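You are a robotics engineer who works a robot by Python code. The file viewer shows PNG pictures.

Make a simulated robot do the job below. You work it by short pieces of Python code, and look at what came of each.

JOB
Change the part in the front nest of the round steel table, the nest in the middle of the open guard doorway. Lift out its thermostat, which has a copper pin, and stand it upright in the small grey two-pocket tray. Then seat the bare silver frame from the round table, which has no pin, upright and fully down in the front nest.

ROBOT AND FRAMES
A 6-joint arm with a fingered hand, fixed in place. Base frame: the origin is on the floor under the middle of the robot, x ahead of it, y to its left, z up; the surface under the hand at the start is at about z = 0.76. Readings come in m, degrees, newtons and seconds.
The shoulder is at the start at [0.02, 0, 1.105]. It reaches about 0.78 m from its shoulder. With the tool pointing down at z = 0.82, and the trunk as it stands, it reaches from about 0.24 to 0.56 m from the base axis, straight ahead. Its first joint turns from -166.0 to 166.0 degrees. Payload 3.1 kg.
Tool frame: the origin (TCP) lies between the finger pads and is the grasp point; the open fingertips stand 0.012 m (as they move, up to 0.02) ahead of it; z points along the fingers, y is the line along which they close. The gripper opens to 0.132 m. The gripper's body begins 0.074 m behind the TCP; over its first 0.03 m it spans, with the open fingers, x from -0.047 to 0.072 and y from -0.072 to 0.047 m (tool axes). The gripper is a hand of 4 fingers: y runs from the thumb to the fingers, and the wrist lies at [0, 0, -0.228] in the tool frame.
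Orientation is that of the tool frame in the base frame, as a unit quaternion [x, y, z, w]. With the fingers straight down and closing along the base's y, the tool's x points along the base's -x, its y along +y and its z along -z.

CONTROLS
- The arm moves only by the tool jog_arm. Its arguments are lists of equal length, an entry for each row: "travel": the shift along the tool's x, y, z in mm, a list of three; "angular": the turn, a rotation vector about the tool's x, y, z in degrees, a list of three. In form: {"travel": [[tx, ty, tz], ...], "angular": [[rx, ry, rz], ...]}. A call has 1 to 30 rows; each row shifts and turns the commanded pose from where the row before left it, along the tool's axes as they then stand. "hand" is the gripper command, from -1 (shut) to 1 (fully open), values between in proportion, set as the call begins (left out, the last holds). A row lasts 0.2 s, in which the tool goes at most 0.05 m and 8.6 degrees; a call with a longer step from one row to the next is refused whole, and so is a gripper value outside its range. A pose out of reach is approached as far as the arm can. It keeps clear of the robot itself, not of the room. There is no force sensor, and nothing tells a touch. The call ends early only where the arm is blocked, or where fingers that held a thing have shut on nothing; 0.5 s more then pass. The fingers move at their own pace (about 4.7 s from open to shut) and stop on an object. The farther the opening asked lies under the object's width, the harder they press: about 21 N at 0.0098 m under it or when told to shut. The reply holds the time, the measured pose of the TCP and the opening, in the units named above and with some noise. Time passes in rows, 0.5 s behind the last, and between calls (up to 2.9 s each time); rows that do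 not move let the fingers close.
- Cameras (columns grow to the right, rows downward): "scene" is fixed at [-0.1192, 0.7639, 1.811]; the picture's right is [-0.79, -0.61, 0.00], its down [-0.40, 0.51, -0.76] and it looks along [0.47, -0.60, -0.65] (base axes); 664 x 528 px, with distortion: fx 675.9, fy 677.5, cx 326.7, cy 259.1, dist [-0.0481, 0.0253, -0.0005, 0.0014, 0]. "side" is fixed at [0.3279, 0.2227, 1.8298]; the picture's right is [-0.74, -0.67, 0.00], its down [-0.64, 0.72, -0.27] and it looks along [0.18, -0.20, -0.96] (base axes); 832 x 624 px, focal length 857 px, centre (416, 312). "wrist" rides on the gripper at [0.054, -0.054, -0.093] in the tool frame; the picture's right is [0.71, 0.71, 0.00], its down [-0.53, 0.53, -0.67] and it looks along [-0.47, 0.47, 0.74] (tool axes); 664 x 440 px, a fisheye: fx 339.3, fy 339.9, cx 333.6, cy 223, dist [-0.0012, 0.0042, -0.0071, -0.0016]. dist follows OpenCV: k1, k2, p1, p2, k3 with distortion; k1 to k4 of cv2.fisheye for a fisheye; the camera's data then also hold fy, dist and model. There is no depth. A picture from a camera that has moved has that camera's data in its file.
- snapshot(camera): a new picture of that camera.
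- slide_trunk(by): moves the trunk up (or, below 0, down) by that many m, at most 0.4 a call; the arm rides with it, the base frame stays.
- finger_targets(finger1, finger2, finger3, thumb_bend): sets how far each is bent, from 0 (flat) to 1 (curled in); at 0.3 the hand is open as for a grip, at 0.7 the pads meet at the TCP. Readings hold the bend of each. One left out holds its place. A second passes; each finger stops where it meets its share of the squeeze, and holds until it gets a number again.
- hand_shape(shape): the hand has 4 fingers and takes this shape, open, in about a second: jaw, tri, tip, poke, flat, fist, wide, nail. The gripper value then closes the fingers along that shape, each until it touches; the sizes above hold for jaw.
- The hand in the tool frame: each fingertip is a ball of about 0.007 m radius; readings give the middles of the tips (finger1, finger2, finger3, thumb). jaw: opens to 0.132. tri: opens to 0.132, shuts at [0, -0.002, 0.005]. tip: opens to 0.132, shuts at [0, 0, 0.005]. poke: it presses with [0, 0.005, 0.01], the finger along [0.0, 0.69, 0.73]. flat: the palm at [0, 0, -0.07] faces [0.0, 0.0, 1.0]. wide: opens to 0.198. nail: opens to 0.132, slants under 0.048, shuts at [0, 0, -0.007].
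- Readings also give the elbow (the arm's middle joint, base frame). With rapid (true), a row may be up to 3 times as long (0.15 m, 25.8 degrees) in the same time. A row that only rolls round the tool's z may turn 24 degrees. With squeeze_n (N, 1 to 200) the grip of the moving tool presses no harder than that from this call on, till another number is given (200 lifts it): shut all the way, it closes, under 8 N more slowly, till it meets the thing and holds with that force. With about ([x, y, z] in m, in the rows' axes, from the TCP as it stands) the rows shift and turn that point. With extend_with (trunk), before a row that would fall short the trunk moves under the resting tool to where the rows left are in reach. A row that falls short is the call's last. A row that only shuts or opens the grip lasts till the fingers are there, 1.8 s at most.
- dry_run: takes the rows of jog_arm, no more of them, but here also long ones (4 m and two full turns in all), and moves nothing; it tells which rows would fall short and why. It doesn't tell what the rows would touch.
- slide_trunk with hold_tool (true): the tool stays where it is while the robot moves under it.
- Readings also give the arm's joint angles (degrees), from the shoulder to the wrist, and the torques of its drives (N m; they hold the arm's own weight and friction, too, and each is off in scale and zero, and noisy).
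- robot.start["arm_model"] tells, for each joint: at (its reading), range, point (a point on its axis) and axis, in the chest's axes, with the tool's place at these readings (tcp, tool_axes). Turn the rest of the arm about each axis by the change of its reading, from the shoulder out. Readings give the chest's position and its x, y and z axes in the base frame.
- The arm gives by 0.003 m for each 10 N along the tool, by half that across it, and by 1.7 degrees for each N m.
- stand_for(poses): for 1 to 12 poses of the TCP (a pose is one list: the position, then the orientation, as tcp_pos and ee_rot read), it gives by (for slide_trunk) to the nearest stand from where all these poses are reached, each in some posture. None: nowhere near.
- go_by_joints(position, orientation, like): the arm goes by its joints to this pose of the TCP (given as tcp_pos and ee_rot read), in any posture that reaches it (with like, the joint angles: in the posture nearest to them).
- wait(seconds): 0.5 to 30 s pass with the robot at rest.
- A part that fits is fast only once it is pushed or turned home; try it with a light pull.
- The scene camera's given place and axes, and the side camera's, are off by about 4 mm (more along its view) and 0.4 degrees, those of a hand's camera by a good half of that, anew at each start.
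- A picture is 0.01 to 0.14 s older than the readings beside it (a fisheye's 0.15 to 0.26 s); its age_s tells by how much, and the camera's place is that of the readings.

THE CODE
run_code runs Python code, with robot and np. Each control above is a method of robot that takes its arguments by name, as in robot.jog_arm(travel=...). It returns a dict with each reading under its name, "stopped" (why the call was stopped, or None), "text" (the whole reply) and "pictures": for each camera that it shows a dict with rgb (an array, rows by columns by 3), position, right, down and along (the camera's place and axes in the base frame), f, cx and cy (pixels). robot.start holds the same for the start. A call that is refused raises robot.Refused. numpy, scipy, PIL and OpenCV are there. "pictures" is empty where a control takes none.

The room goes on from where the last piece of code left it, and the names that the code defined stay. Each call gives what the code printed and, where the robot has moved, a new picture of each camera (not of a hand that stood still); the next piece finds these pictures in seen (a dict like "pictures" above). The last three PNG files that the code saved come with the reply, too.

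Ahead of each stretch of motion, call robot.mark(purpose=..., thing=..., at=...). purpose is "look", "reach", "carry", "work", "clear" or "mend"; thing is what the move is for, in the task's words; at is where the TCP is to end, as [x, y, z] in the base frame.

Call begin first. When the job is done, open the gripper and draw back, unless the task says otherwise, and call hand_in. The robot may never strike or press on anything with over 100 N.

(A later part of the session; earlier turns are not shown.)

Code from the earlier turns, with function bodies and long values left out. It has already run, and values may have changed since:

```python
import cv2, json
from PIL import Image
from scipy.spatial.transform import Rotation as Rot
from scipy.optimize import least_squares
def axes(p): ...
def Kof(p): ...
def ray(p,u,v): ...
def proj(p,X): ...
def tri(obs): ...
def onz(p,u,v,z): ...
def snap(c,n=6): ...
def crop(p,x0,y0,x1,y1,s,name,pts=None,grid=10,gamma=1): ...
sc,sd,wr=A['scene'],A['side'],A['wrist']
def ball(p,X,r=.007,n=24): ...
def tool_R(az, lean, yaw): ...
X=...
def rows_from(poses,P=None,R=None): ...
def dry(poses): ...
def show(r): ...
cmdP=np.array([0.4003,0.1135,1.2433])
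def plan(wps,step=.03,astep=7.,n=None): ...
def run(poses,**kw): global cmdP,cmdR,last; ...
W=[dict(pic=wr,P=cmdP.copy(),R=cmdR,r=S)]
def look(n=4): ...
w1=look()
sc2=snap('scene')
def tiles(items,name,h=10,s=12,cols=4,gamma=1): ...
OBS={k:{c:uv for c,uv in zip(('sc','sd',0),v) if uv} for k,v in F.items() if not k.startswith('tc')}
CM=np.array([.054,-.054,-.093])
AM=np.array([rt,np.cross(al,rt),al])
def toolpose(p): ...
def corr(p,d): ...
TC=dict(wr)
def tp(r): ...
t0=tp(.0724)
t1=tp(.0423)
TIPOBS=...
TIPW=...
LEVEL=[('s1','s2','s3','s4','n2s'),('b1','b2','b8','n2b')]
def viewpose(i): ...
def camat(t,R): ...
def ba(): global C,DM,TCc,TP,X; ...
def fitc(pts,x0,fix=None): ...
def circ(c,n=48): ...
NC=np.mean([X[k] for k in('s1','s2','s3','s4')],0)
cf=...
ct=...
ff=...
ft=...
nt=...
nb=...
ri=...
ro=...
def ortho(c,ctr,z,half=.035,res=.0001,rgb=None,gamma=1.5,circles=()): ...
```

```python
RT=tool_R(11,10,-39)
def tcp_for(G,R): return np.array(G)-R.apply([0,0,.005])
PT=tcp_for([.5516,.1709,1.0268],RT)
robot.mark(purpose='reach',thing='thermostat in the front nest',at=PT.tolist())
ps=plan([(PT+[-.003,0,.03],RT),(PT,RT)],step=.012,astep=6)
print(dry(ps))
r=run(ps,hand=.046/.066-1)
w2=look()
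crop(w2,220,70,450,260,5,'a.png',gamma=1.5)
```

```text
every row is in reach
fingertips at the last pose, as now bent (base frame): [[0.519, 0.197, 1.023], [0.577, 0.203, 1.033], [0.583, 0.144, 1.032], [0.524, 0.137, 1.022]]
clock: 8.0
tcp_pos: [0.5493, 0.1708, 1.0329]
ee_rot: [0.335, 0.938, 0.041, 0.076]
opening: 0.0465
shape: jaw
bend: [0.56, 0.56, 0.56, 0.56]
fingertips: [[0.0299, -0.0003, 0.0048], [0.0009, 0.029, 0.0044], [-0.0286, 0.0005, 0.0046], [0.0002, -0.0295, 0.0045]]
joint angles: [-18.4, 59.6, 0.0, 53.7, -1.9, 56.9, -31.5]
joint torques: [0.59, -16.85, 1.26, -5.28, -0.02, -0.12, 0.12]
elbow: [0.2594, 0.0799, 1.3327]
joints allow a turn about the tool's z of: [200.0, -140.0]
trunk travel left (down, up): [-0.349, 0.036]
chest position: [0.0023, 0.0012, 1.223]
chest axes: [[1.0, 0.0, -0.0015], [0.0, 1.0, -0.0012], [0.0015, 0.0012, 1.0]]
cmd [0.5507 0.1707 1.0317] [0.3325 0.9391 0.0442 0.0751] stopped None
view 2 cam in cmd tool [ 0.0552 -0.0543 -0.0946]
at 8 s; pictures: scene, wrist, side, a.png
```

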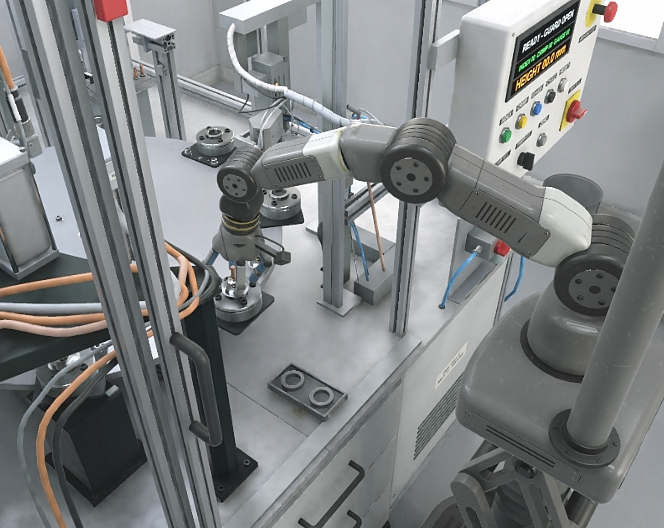

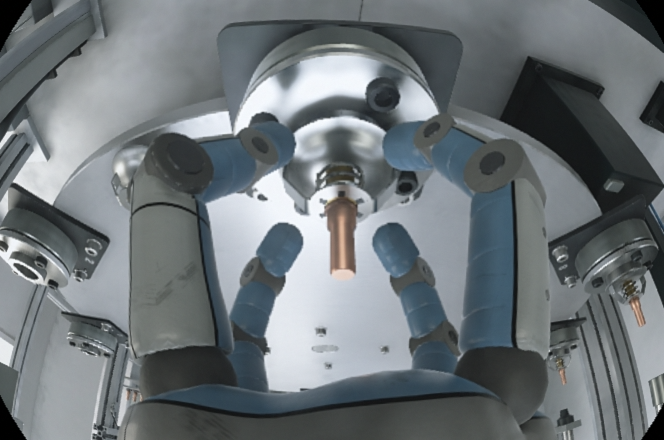

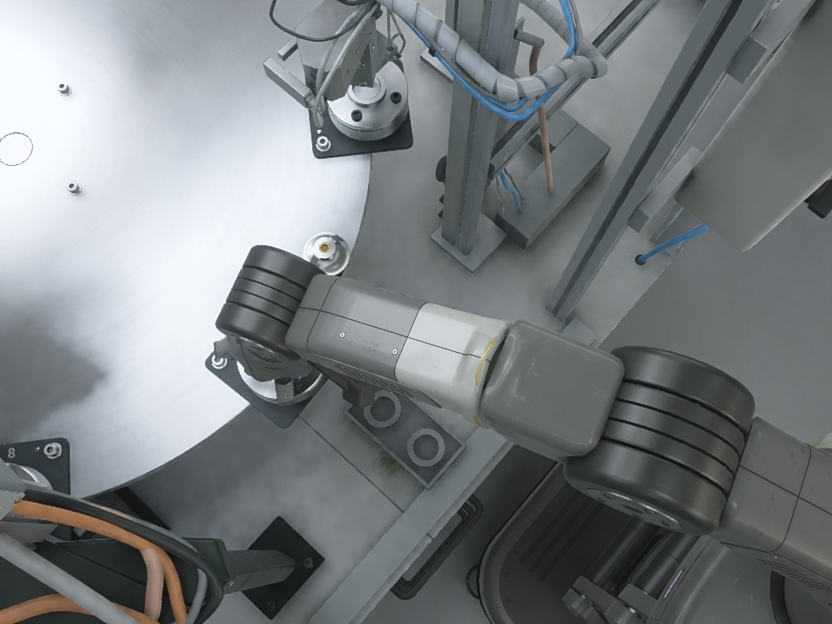

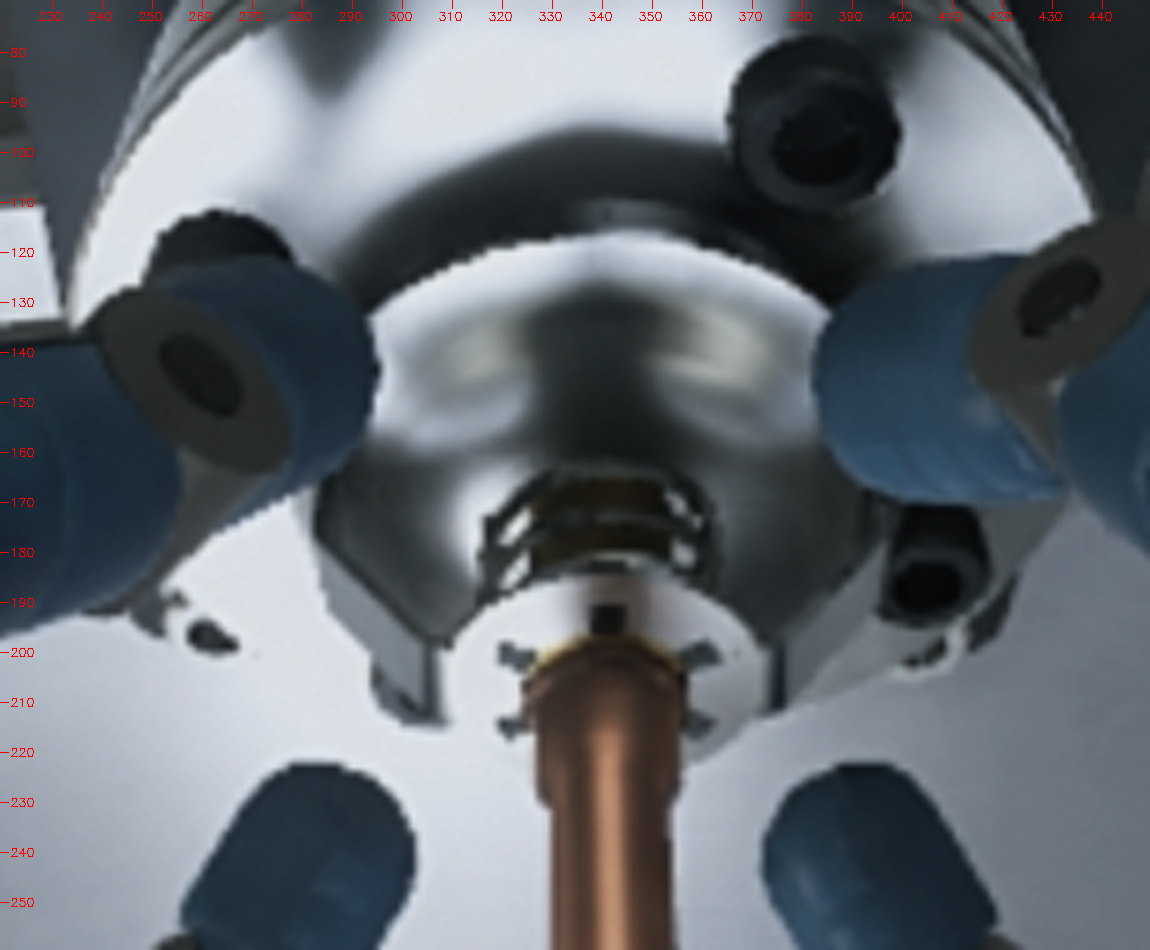

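```python
def predcam(i):
    c=corr(camat(*viewpose(i)),DM); c['rgb']=W[i]['pic']['rgb']; return c
c2=predcam(2)
it=[(k,w2,*proj(c2,X[k])[0]) for k in('pin','s2','s3','b1','b2','b8','n2b','n2s','n2c')]
tiles(it,'a.png',h=16,s=10,cols=3)
crop(w2,270,100,410,290,6,'b.png',np.vstack([proj(c2,circ(c)) for c in([*ct[:2],1.009,.024],ct,[*X['pin'],.004])]),gamma=.8)
crop(w2,590,230,664,335,10,'c.png',gamma=.7)
```

```text
at 8 s; pictures: a.png, b.png, c.png
```

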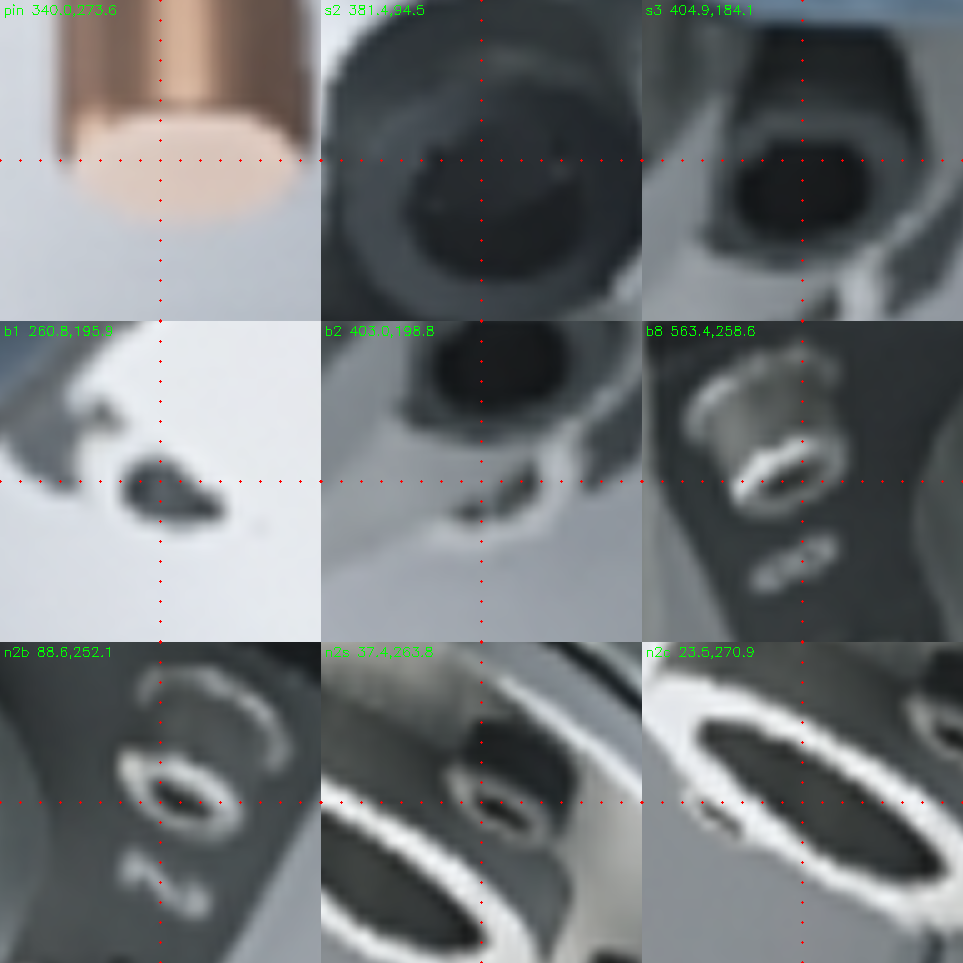

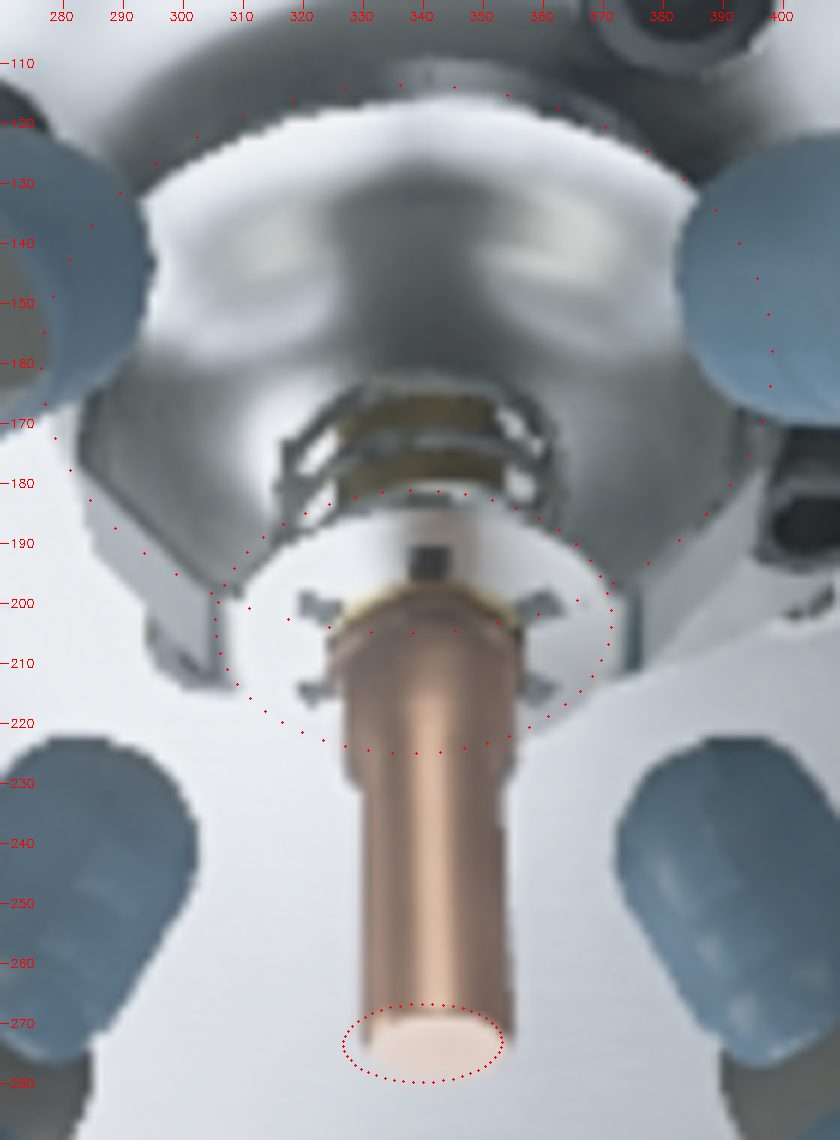

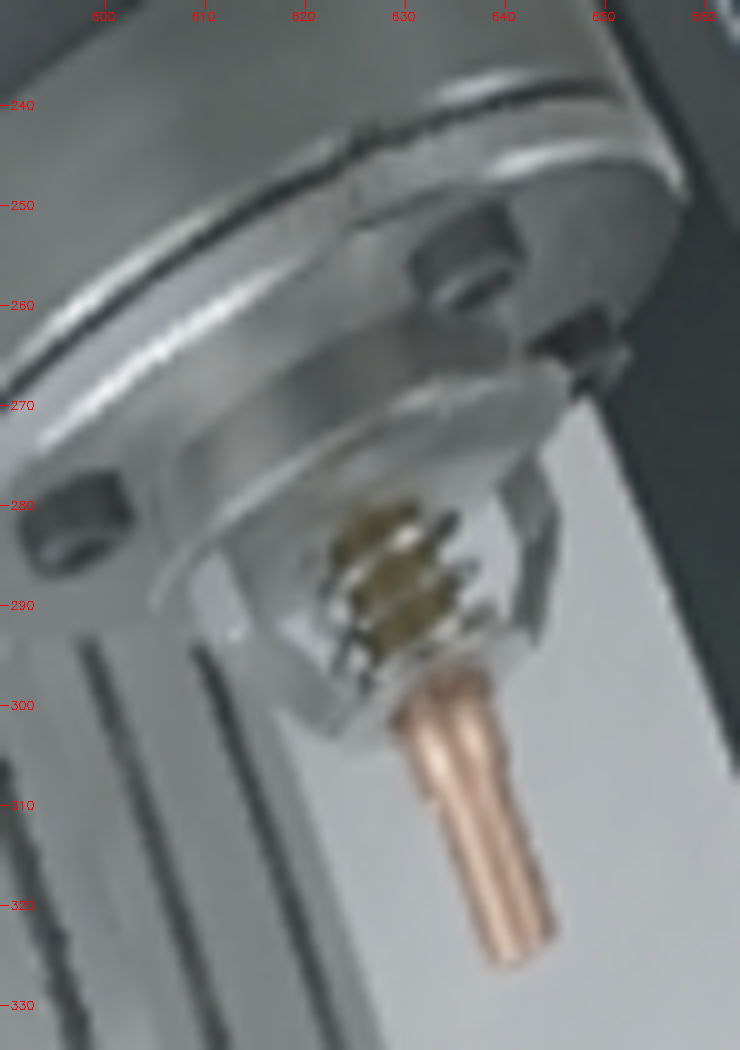

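```python
for k,uv in dict(pin=(342.6,274.4),s2=(382.7,98.5),s3=(404.9,186.8),b1=(262,197),b8=(561.9,258.1),n2b=(90.5,251.7),n2s=tuple(proj(c2,X['n2s'])[0]+[1.8,.8]),n2c=(25.5,270.7)).items(): OBS[k][2]=uv
OBS['cap']={'sd':(276,347.3),1:(348.3,141.0),2:(341.0,207.4),'sc':(233.8,278.8)}
t2=tp(.0294)
TIPOBS+=[(t2[0],(403,145.5)),(t2[1],(389,239)),(t2[2],(286,239)),(t2[3],(274.5,143))]
ba()
t,R=TP[2];G=t+R.apply([0,0,.005]);print('ball plane centre',G,'cap-G mm',(X['cap']-G)*1000)
crop(w2,220,70,450,290,5,'a.png',np.vstack([ball(TCc,t) for t in t2]),gamma=.8)
```

```text
[[-3.57 -1.1   6.28  0.24 -0.03  0.27]
 [ 3.11 -1.7  -0.08 -0.09 -0.13  0.2 ]
 [-1.7   0.29  3.79 -0.02  0.03 -0.19]
 [ 0.94 -0.04 -0.03 -0.08 -0.02 -0.04]
 [-0.05  0.67 -0.29 -0.02 -0.02  0.03]
 [-1.   -0.5   0.31  0.05 -0.03  0.04]] mount sd [0.32 0.37 0.59 0.1  0.1  0.1 ]
tipres [-0.2  0.4  0.2 -0.4  0.2 -0.2 -0.4  0.5 -0.6  0.9 -0.3 -0.2  0.  -0.4  0.3  1.2  0.1  0.8  0.3  0.2 -0.2  0.1 -0.1  1.5 -0.3 -0.3  0.  -0.1  0.5  0.1 -0.7
 -1.2  0.8 -0.6  1.3  0.8 -0.2 -0.1  0.2  1.1 -0.9  2.6 -1.9  2. ]
view 0 true-cmd mm [ 0.7  0.9 -0.9]
view 1 true-cmd mm [-0.2  0.1  0. ]
view 2 true-cmd mm [-1.9 -0.7  1.1]
pin [0.5524 0.1713 1.0573] [0.7 0.4 0.7] {'sc': 0.1, 'sd': 0.2, 0: 0.2, 1: 0.2, 2: 0.2}
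ftop [0.6003 0.0592 0.9924] [0.8 0.7 1. ] {'sc': 0.2, 'sd': 0.1, 0: 0.5, 1: 0.4}
s1 [0.5401 0.1402 1.0048] [0.6 0.5 0.8] {'sc': 0.0, 'sd': 0.1, 0: 0.3, 1: 0.1}
s2 [0.5212 0.1832 1.0048] [0.6 0.5 0.8] {'sc': 0.3, 'sd': 0.4, 0: 0.4, 1: 0.1, 2: 0.1}
s3 [0.5641 0.2024 1.005 ] [0.7 0.5 0.8] {'sc': 0.3, 'sd': 0.2, 0: 1.1, 1: 0.3, 2: 0.4}
s4 [0.5834 0.1586 1.0049] [0.7 0.5 0.8] {'sd': 0.5, 0: 0.3, 1: 0.3}
pk1 [0.472  0.1243 0.7777] [0.9 0.8 2.1] {'sc': 0.1, 0: 0.2, 'sd': 0.2}
pk2 [0.4    0.1244 0.7813] [0.8 0.8 2.1] {'sc': 0.1, 'sd': 0.2, 0: 0.2}
b1 [0.6101 0.1332 0.9752] [0.8 0.5 0.9] {'sd': 0.2, 0: 0.3, 1: 0.2, 2: 0.3}
n2c [ 0.6885 -0.102   1.0064] [1.1 1.1 0.9] {'sc': 0.1, 'sd': 0.1, 0: 0.2, 2: 0.1}
n2b [ 0.6924 -0.0325  0.9751] [1.1 0.9 0.9] {'sc': 0.3, 'sd': 0.1, 0: 0.4, 2: 0.3}
n2s [ 0.6734 -0.07    1.0048] [1.  0.9 0.8] {'sc': 0.1, 'sd': 0.1, 0: 0.4, 2: 0.1}
b2 [0.6047 0.2167 0.9752] [0.8 0.6 1. ] {'sd': 0.2, 0: 0.1, 1: 0.2}
b8 [0.664  0.3922 0.9751] [1.1 0.9 1. ] {'sd': 0.2, 0: 1.3, 1: 0.3, 2: 0.3}
cap [0.5527 0.1714 1.0298] [0.7 0.5 0.8] {'sd': 0.2, 1: 0.4, 2: 0.3, 'sc': 0.3}
ball plane centre [0.54966245 0.17022012 1.02793674] cap-G mm [2.99308325 1.20027362 1.88750386]
at 8 s; pictures: a.png
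```

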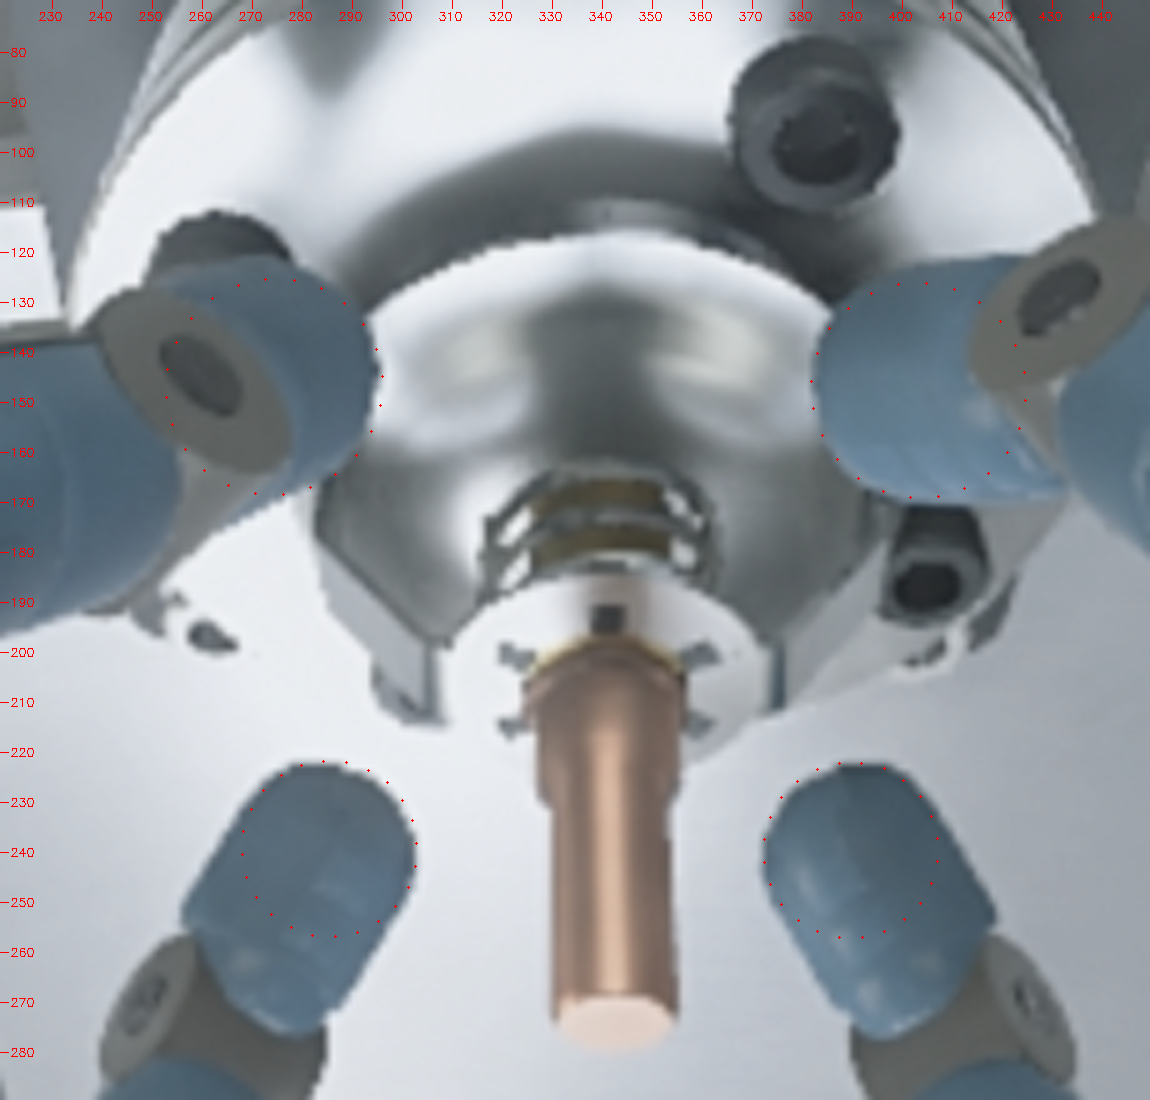

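```python
def shift(a,b,box):
    x0,y0,x1,y1=box
    g=lambda p:cv2.cvtColor(p['rgb'],cv2.COLOR_RGB2GRAY).astype(np.float32)
    M=np.array([[1,0,x0],[0,1,y0]],np.float32)
    cc,M=cv2.findTransformECC(g(a)[y0:y1,x0:x1],g(b),M,cv2.MOTION_TRANSLATION,(3,100,1e-6),None,3)
    return (M[:,2]-[x0,y0]).round(2),round(cc,3)
p=snap('wrist',3);print(shift(w2,p,(310,160,372,285)),p['position'],w2['position'])
```

```text
(array([0.  , 0.02]), 1.0) [0.4587 0.1603 1.1115] [0.4587 0.1603 1.1115]
at 8 s; pictures: none, as the robot has not moved
```

```python
PT=cmdP+[.003,.0012,-.0014]
robot.mark(purpose='reach',thing='thermostat in the front nest',at=PT.tolist())
r=run([(PT,RT),(PT,RT),(PT,RT)],hand=-1,squeeze_n=10)
w3=look()
crop(w3,240,80,440,295,5,'a.png',gamma=.9)
```

```text
clock: 9.1
tcp_pos: [0.5532, 0.1714, 1.0312]
ee_rot: [0.335, 0.938, 0.041, 0.076]
opening: 0.0251
shape: jaw
bend: [0.63, 0.63, 0.63, 0.62]
fingertips: [[0.0192, 0.0, 0.0044], [-0.0004, 0.0175, 0.005], [-0.0186, -0.0002, 0.0053], [0.0003, -0.0201, 0.0051]]
joint angles: [-18.4, 60.7, 0.0, 51.9, -1.9, 57.6, -31.4]
joint torques: [0.42, -17.61, 1.35, -4.7, -0.13, -0.27, 0.15]
elbow: [0.2617, 0.0796, 1.3288]
joints allow a turn about the tool's z of: [200.0, -140.0]
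trunk travel left (down, up): [-0.349, 0.036]
chest position: [0.0024, 0.0012, 1.223]
chest axes: [[1.0, 0.0, -0.0016], [0.0, 1.0, -0.0012], [0.0016, 0.0012, 1.0]]
cmd [0.5537 0.1719 1.0303] [0.3325 0.9391 0.0442 0.0751] stopped None
view 3 cam in cmd tool [ 0.0545 -0.0546 -0.0944]
at 9 s; pictures: scene, wrist, side, a.png
```

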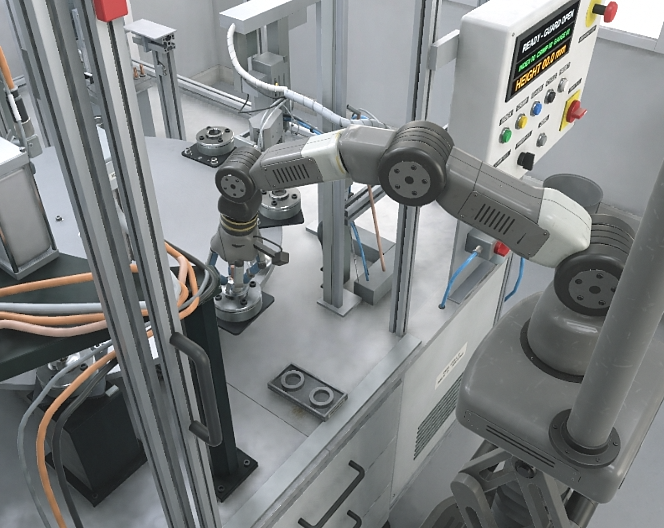

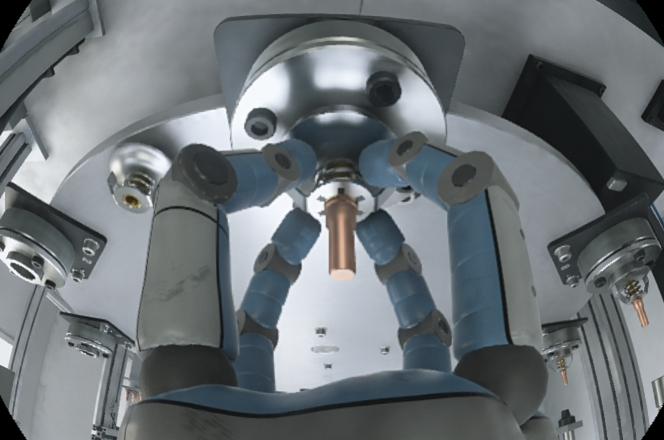

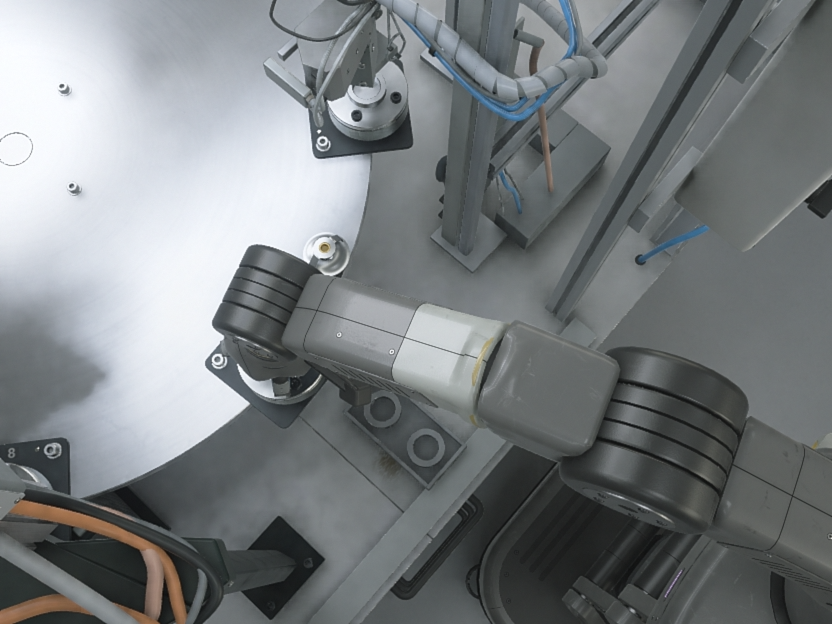

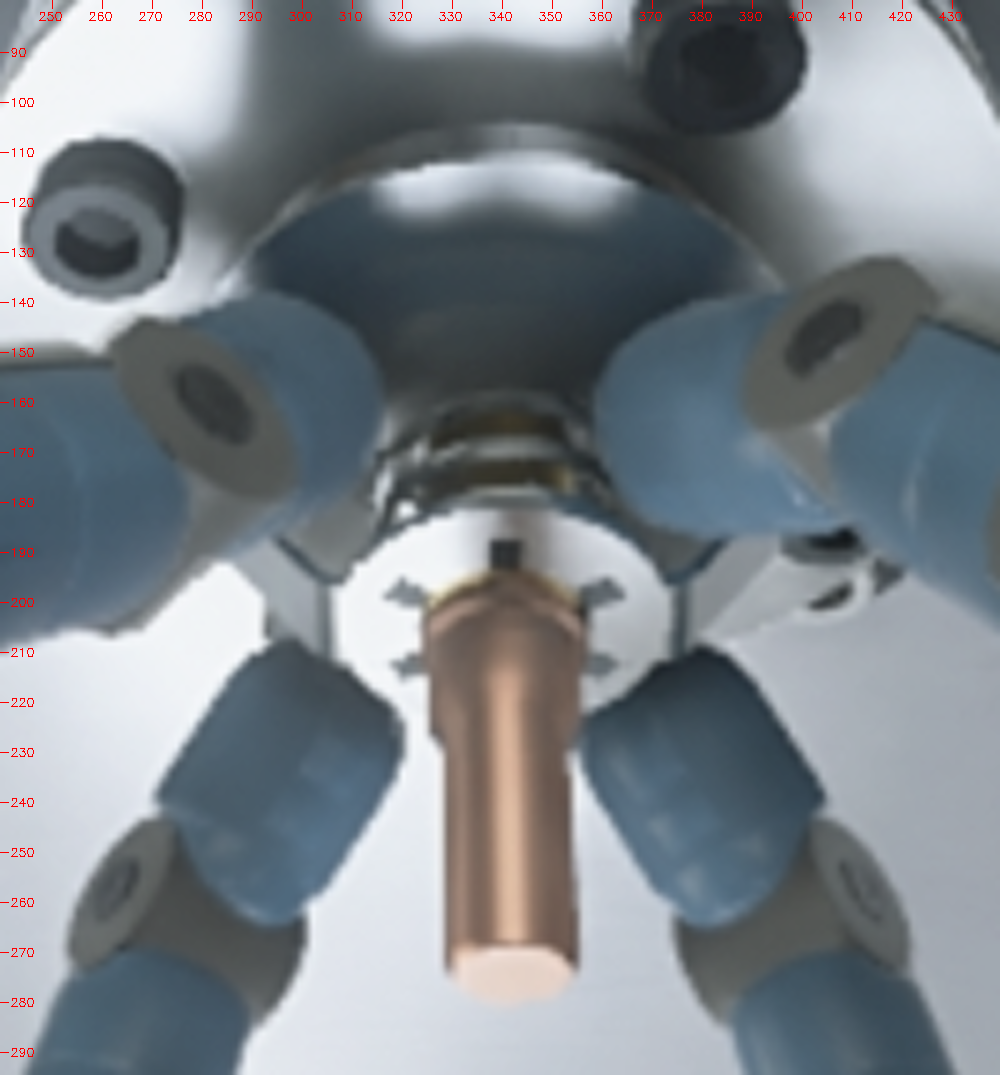

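```python
c3=predcam(3)
print(shift(w3,seen['wrist'],(310,160,372,285)))
for k in('s2','b8','n2b','n2s','n2c'):
    u,v=OBS[k][2];h=16 if k=='s2' else 10
    d0=(proj(c3,X[k])[0]-proj(C[2],X[k])[0]).round().astype(int)
    q=dict(w3);q['rgb']=np.roll(w3['rgb'],(-d0[1],-d0[0]),(0,1))
    d,cc=shift(w2,q,(int(u)-h,int(v)-h,int(u)+h,int(v)+h));OBS[k][3]=(u+d[0]+d0[0],v+d[1]+d0[1]);print(k,OBS[k][3],cc)
OBS['s1'][3]=(258.8,128.0)
tiles([(k,w3,*OBS[k][3]) for k in('s1','s2','b8','n2b','n2s')]+[('ftop',w3,*proj(c3,X['ftop'])[0])],'a.png',h=16,s=10,cols=3)
crop(w3,95,130,185,225,11,'b.png')
```

```text
(array([0.05, 0.05]), 0.999)
s2 (np.float64(382.3), np.float64(93.21)) 0.844
b8 (np.float64(564.37), np.float64(257.76000000000005)) 0.978
n2b (np.float64(87.72), np.float64(251.53)) 0.975
n2s (np.float64(35.76982586243008), np.float64(264.458110644504)) 0.983
n2c (np.float64(22.07), np.float64(270.51)) 0.989
at 9 s; pictures: a.png, b.png
```

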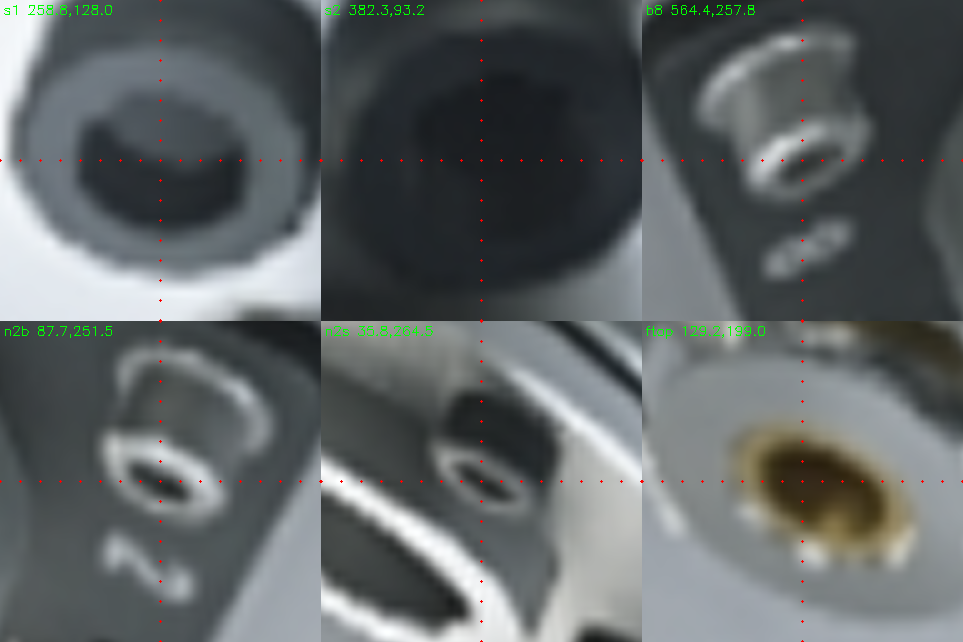

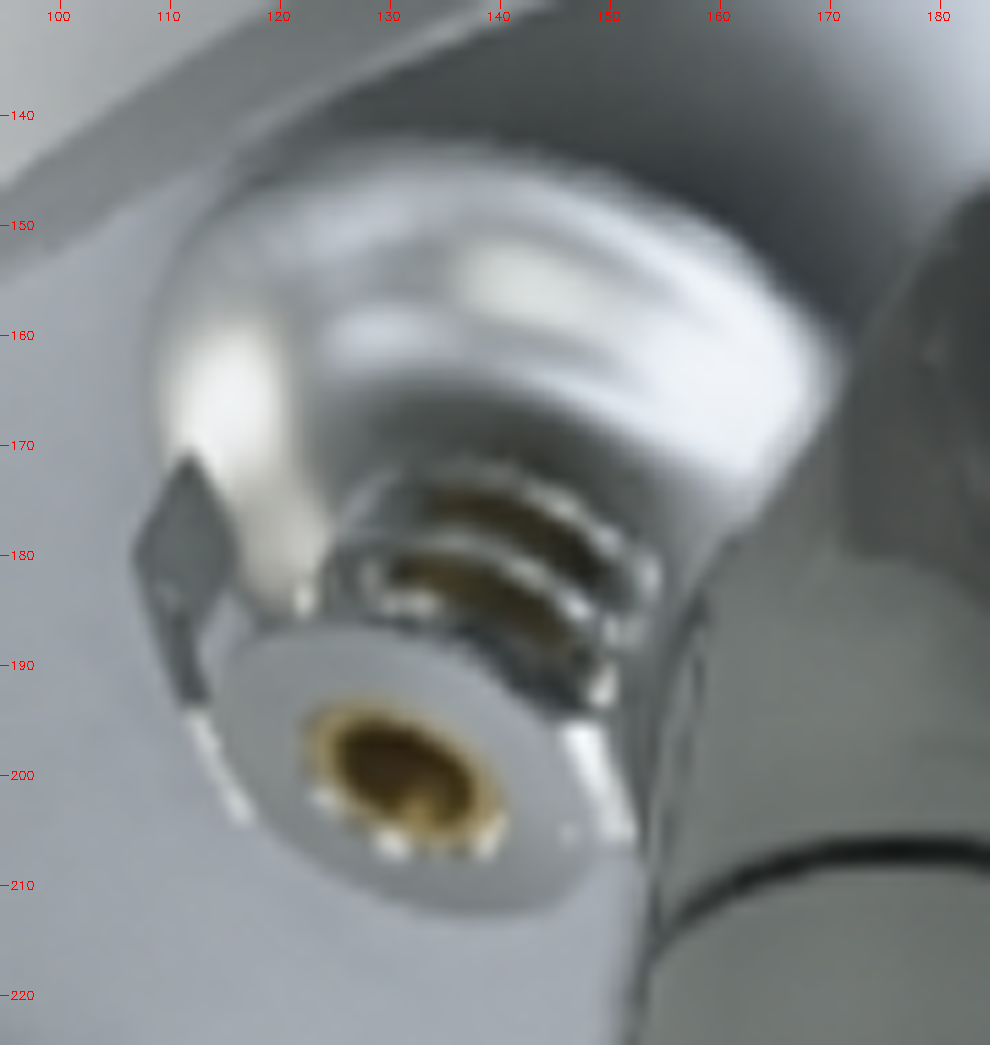

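```python
OBS['ftop'][3]=tuple(proj(c3,X['ftop'])[0]+[2.0,0.9]);OBS['s1'][3]=(259.0,128.2);OBS['s2'][3]=(383.6,92.8)
ba()
print('flange from view2 etc');cf=fitc({'sd':[(305,352),(280,377),(298,369.5)],1:[(347,80.3),(312,96),(380,93),(325,85),(368,84.5)],2:[(341,115.8),(294,132.5),(386,132),(315,120.5),(367,121),(278.5,170)]},[.551,.171,1.01,.024],fix=X['cap'][:2])
ff=fitc({'sd':[(302.5,254),(349.6,253),(326,231.3),(326,276.3)],'sc':[(246,260.3),(271.5,260.3),(259,268.8)],0:[(209,134),(192,115.8),(203,121)],1:[(234,156.3),(245,163),(254.3,181)],3:[(107.5,162),(133,142),(150,145.7),(162,152.5),(170.5,161)]},[.6,.059,.97,.024],fix=X['ftop'][:2])
HF=X['cap'][2]-cf[2];RF=cf[3];HP=X['pin'][2]-X['cap'][2];print(HF,RF,HP)
def partpose(cam,cap,pin=None,fl=(),capedge=(),x0=None,prior=None):
    def un(x): return x[:3]/1000,Rot.from_rotvec(np.radians([x[3],x[4],0])).apply([0,0,1])
    def res(x):
        c,a=un(x); o=list((proj(cam,c)[0]-cap)/.4)
        if pin is not None: o+=list((proj(cam,c+a*HP)[0]-pin)/.4)
        for L,h,r_ in((fl,-HF,RF),(capedge,0,.0116)):
            for u,v in L:
                o0,d=ray(cam,u,v);cc=c+a*h;q=o0+d*((cc-o0)@a)/(d@a);o.append((np.linalg.norm(q-cc)-r_)/.00025)
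        if prior is not None: o+=list((c-prior)/.001)
        return o
    s=least_squares(res,[*(np.array(x0)*1000),0,0]);c,a=un(s.x)
    print('cap',c.round(4),'axis tilt toward x,y deg',np.degrees(a[:2]).round(1),'foot',(c-a*.029).round(4),'rms',np.sqrt(np.mean(s.fun**2)).round(2));return c,a
partpose(C[2],(341,207.4),(342.6,274.4),[(341,115.8),(294,132.5),(386,132),(315,120.5),(367,121)],x0=X['cap'],prior=X['cap'])
partpose(C[3],(340.3,205),(342,274),[(341,110),(300,123),(383,124),(315,114.5),(365,114.5)],x0=X['cap'],prior=X['cap'])
t,R=TP[3];print('G',t+R.apply([0,0,.005]))
PGRASP=cmdP.copy()
tgt=cmdP+[0,0,.028]
robot.mark(purpose='carry',thing='thermostat',at=tgt.tolist())
r=run(plan([(tgt,RT)],step=.008))
w4=look()
crop(w4,240,50,440,295,4.5,'a.png',gamma=.9)
print(shift(w3,w4,(325,255,360,285)),shift(w3,w4,(312,180,370,225)))
```

```text
[[-3.52 -1.23  6.    0.23 -0.04  0.29]
 [ 3.24 -1.99 -0.32 -0.11 -0.16  0.21]
 [-1.76  0.2   3.66 -0.07  0.06 -0.17]
 [ 1.15  0.05  0.02 -0.09 -0.03 -0.03]
 [ 0.31  0.86 -0.36 -0.01 -0.01  0.04]
 [-0.69 -0.23  0.39  0.03 -0.02  0.03]
 [-0.66 -0.44 -0.07  0.04 -0.02 -0.  ]] mount sd [0.31 0.36 0.59 0.1  0.1  0.1 ]
tipres [-0.3  0.5  0.2 -0.4  0.3 -0.2 -0.4  0.6 -0.6  0.9 -0.3 -0.3  0.1 -0.4  0.3  1.3  0.1  0.9  0.3  0.2 -0.2  0.1 -0.   1.6 -0.3 -0.4  0.1 -0.1  0.5  0.1 -0.7
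 -1.3  0.8 -0.7  1.3  0.8 -0.2 -0.1  0.2  1.2 -0.9  2.7 -1.9  2. ]
view 0 true-cmd mm [ 1.   1.  -0.8]
view 1 true-cmd mm [ 0.1  0.3 -0. ]
view 2 true-cmd mm [-1.6 -0.4  1.2]
view 3 true-cmd mm [-1.2 -1.   0.6]
pin [0.5527 0.1716 1.0574] [0.6 0.4 0.6] {'sc': 0.1, 'sd': 0.2, 0: 0.2, 1: 0.2, 2: 0.2}
ftop [0.6009 0.0594 0.9919] [0.7 0.6 0.8] {'sc': 0.2, 'sd': 0.0, 0: 0.6, 1: 0.4, 3: 0.2}
s1 [0.5404 0.1405 1.0051] [0.6 0.4 0.7] {'sc': 0.1, 'sd': 0.1, 0: 0.4, 1: 0.1, 3: 0.2}
s2 [0.5215 0.1835 1.005 ] [0.6 0.4 0.7] {'sc': 0.3, 'sd': 0.4, 0: 0.4, 1: 0.1, 2: 0.1, 3: 0.0}
s3 [0.5644 0.2027 1.0052] [0.7 0.4 0.7] {'sc': 0.3, 'sd': 0.2, 0: 1.1, 1: 0.3, 2: 0.4}
s4 [0.5836 0.1589 1.0051] [0.7 0.5 0.8] {'sd': 0.5, 0: 0.3, 1: 0.3}
pk1 [0.4723 0.1247 0.7778] [0.9 0.7 2. ] {'sc': 0.1, 0: 0.2, 'sd': 0.2}
pk2 [0.4003 0.1248 0.7813] [0.8 0.8 2. ] {'sc': 0.1, 'sd': 0.2, 0: 0.2}
b1 [0.6104 0.1335 0.9753] [0.8 0.5 0.9] {'sd': 0.2, 0: 0.3, 1: 0.2, 2: 0.3}
n2c [ 0.6886 -0.1017  1.0066] [1.  1.  0.8] {'sc': 0.1, 'sd': 0.0, 0: 0.2, 2: 0.1, 3: 0.2}
n2b [ 0.6927 -0.0322  0.9751] [1.  0.9 0.8] {'sc': 0.3, 'sd': 0.1, 0: 0.4, 2: 0.2, 3: 0.1}
n2s [ 0.6736 -0.0697  1.0051] [0.9 0.9 0.7] {'sc': 0.1, 'sd': 0.1, 0: 0.5, 2: 0.1, 3: 0.2}
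b2 [0.605  0.217  0.9753] [0.8 0.5 0.9] {'sd': 0.2, 0: 0.1, 1: 0.2}
b8 [0.6643 0.3926 0.9752] [1.  0.8 0.9] {'sd': 0.1, 0: 1.3, 1: 0.3, 2: 0.2, 3: 0.2}
cap [0.5529 0.1717 1.0299] [0.7 0.4 0.7] {'sd': 0.2, 1: 0.4, 2: 0.3, 'sc': 0.3}
flange from view2 etc
[0.5529 0.1717 1.0091 0.025 ] rms 0.29
[0.6008 0.0594 0.9711 0.025 ] rms 0.34
0.0207926289655036 0.024969531091861234 0.027485451800433713
cap [0.553  0.1718 1.0299] axis tilt toward x,y deg [-0.7 -0.3] foot [0.5534 0.1719 1.0009] rms 0.4
cap [0.5527 0.1717 1.03  ] axis tilt toward x,y deg [-1.2 -0.5] foot [0.5533 0.172  1.001 ] rms 0.71
G [0.55344646 0.17110879 1.02602096]
clock: 10.7
tcp_pos: [0.5518, 0.1719, 1.0591]
ee_rot: [0.335, 0.938, 0.042, 0.076]
opening: 0.0207
shape: jaw
bend: [0.66, 0.67, 0.66, 0.63]
fingertips: [[0.0146, -0.0004, 0.0047], [-0.0001, 0.0135, 0.0029], [-0.0142, 0.0006, 0.0044], [0.0002, -0.0176, 0.0052]]
joint angles: [-18.5, 58.4, 0.0, 50.1, -1.8, 61.5, -31.5]
joint torques: [0.63, -17.82, 1.19, -4.97, -0.07, -0.19, 0.11]
elbow: [0.2586, 0.0792, 1.3408]
joints allow a turn about the tool's z of: [200.0, -140.0]
trunk travel left (down, up): [-0.349, 0.036]
chest position: [0.0023, 0.0012, 1.223]
chest axes: [[1.0, 0.0, -0.0016], [0.0, 1.0, -0.0012], [0.0016, 0.0012, 1.0]]
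cmd [0.5537 0.1719 1.0583] [0.3325 0.9391 0.0442 0.0751] stopped None
view 4 cam in cmd tool [ 0.055  -0.0545 -0.0937]
Traceback (most recent call last):
  File "code26", line 28, in <module>
    print(shift(w3,w4,(325,255,360,285)),shift(w3,w4,(312,180,370,225)))
          ~~~~~^^^^^^^^^^^^^^^^^^^^^^^^^
  File "code23", line 6, in shift
    cc,M=cv2.findTransformECC(g(a)[y0:y1,x0:x1],g(b),M,cv2.MOTION_TRANSLATION,(3,100,1e-6),None,3)
         ~~~~~~~~~~~~~~~~~~~~^^^^^^^^^^^^^^^^^^^^^^^^^^^^^^^^^^^^^^^^^^^^^^^^^^^^^^^^^^^^^^^^^^^^^
cv2.error: OpenCV(4.12.0) /io/opencv/modules/video/src/ecc.cpp:589: error: (-7:Iterations do not converge) The algorithm stopped before its convergence. The correlation is going to be minimized. Images may be uncorrelated or non-overlapped in function 'findTransformECC'
at 11 s; pictures: scene, wrist, side, a.png
```

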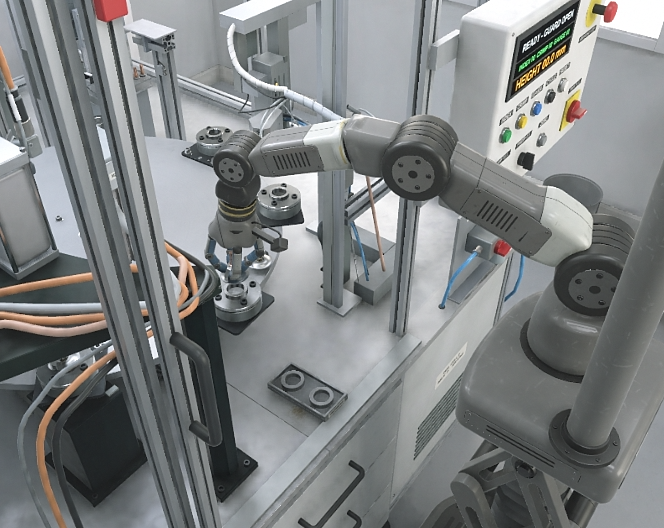

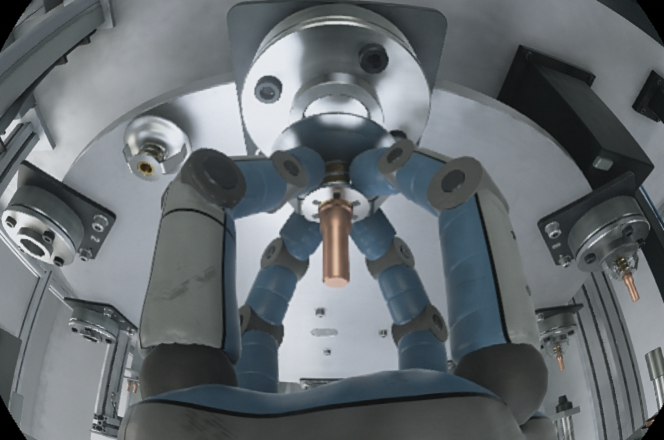

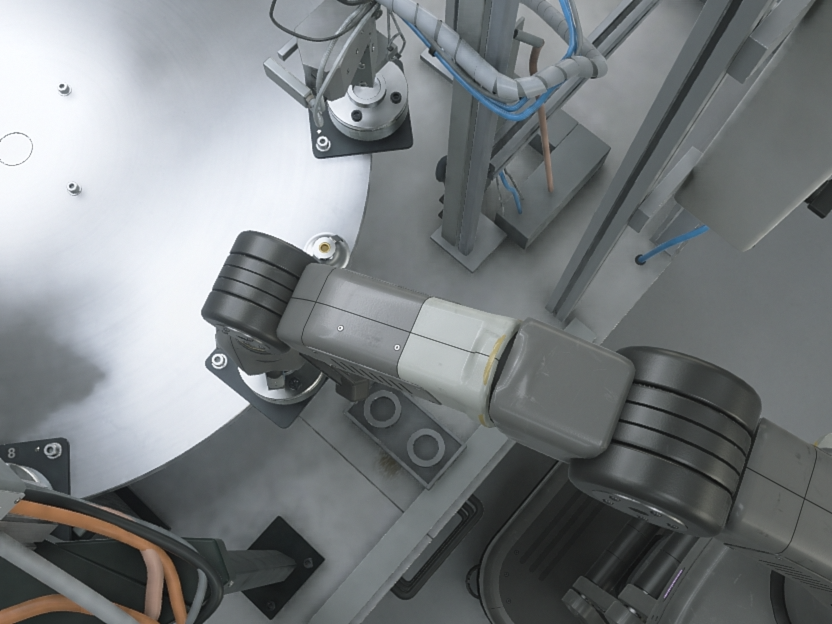

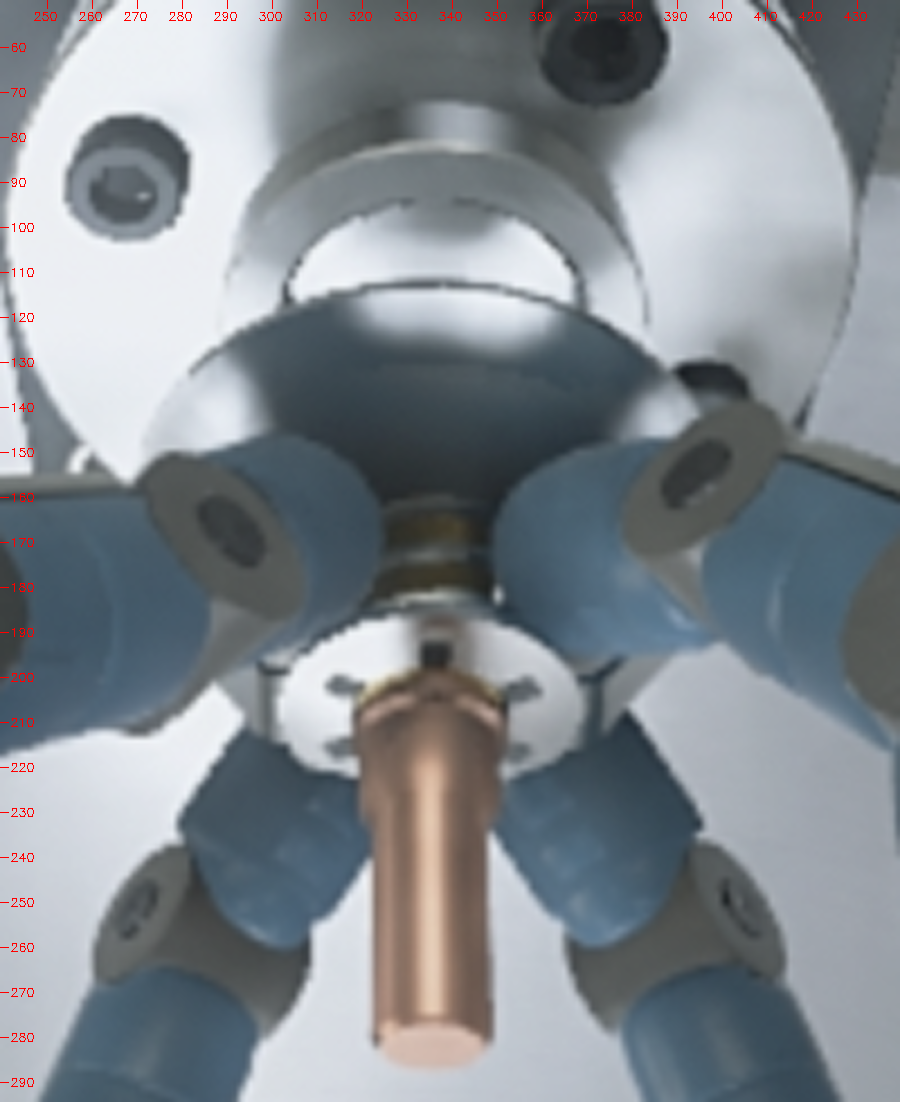

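```python
sc4=snap('scene');sd4=snap('side');w4b=snap('wrist');print(shift(w4,w4b,(312,180,370,290)))
c4=predcam(4)
FL4=[(337,112.2),(282,132.5),(305,117.5),(370,119),(390,131.5)];CE4=[(301,207),(370,208),(336,185),(315,221.5),(356,221.5)]
c,a=partpose(c4,(335.5,206.5),(335.8,281.8),FL4,CE4,x0=X['cap']+[0,0,.03])
def circ3(c,a,r,n=48):
    e1=np.cross(a,[0,1,0]);e1/=np.linalg.norm(e1);e2=np.cross(a,e1);t=np.linspace(0,2*np.pi,n,endpoint=False)
    return c+r*(np.outer(np.cos(t),e1)+np.outer(np.sin(t),e2))
def model(c,a,pin=True): return np.vstack([circ3(c,a,.0116),circ3(c-a*HF,a,RF)]+([circ3(c+a*HP,a,.0035,16)] if pin else [])+[c])
crop(w4,260,100,410,295,6,'a.png',proj(c4,model(c,a)),gamma=.9)
crop(sc4,195,235,280,315,12,'b.png',proj(C['sc'],model(c,a)))
crop(w4,245,35,420,140,6,'c.png')
```

```text
(array([-0.  ,  0.03]), 1.0)
cap [0.5531 0.1708 1.0588] axis tilt toward x,y deg [ 4.8 -0.3] foot [0.5506 0.171  1.0299] rms 1.09
at 11 s; pictures: a.png, b.png, c.png
```

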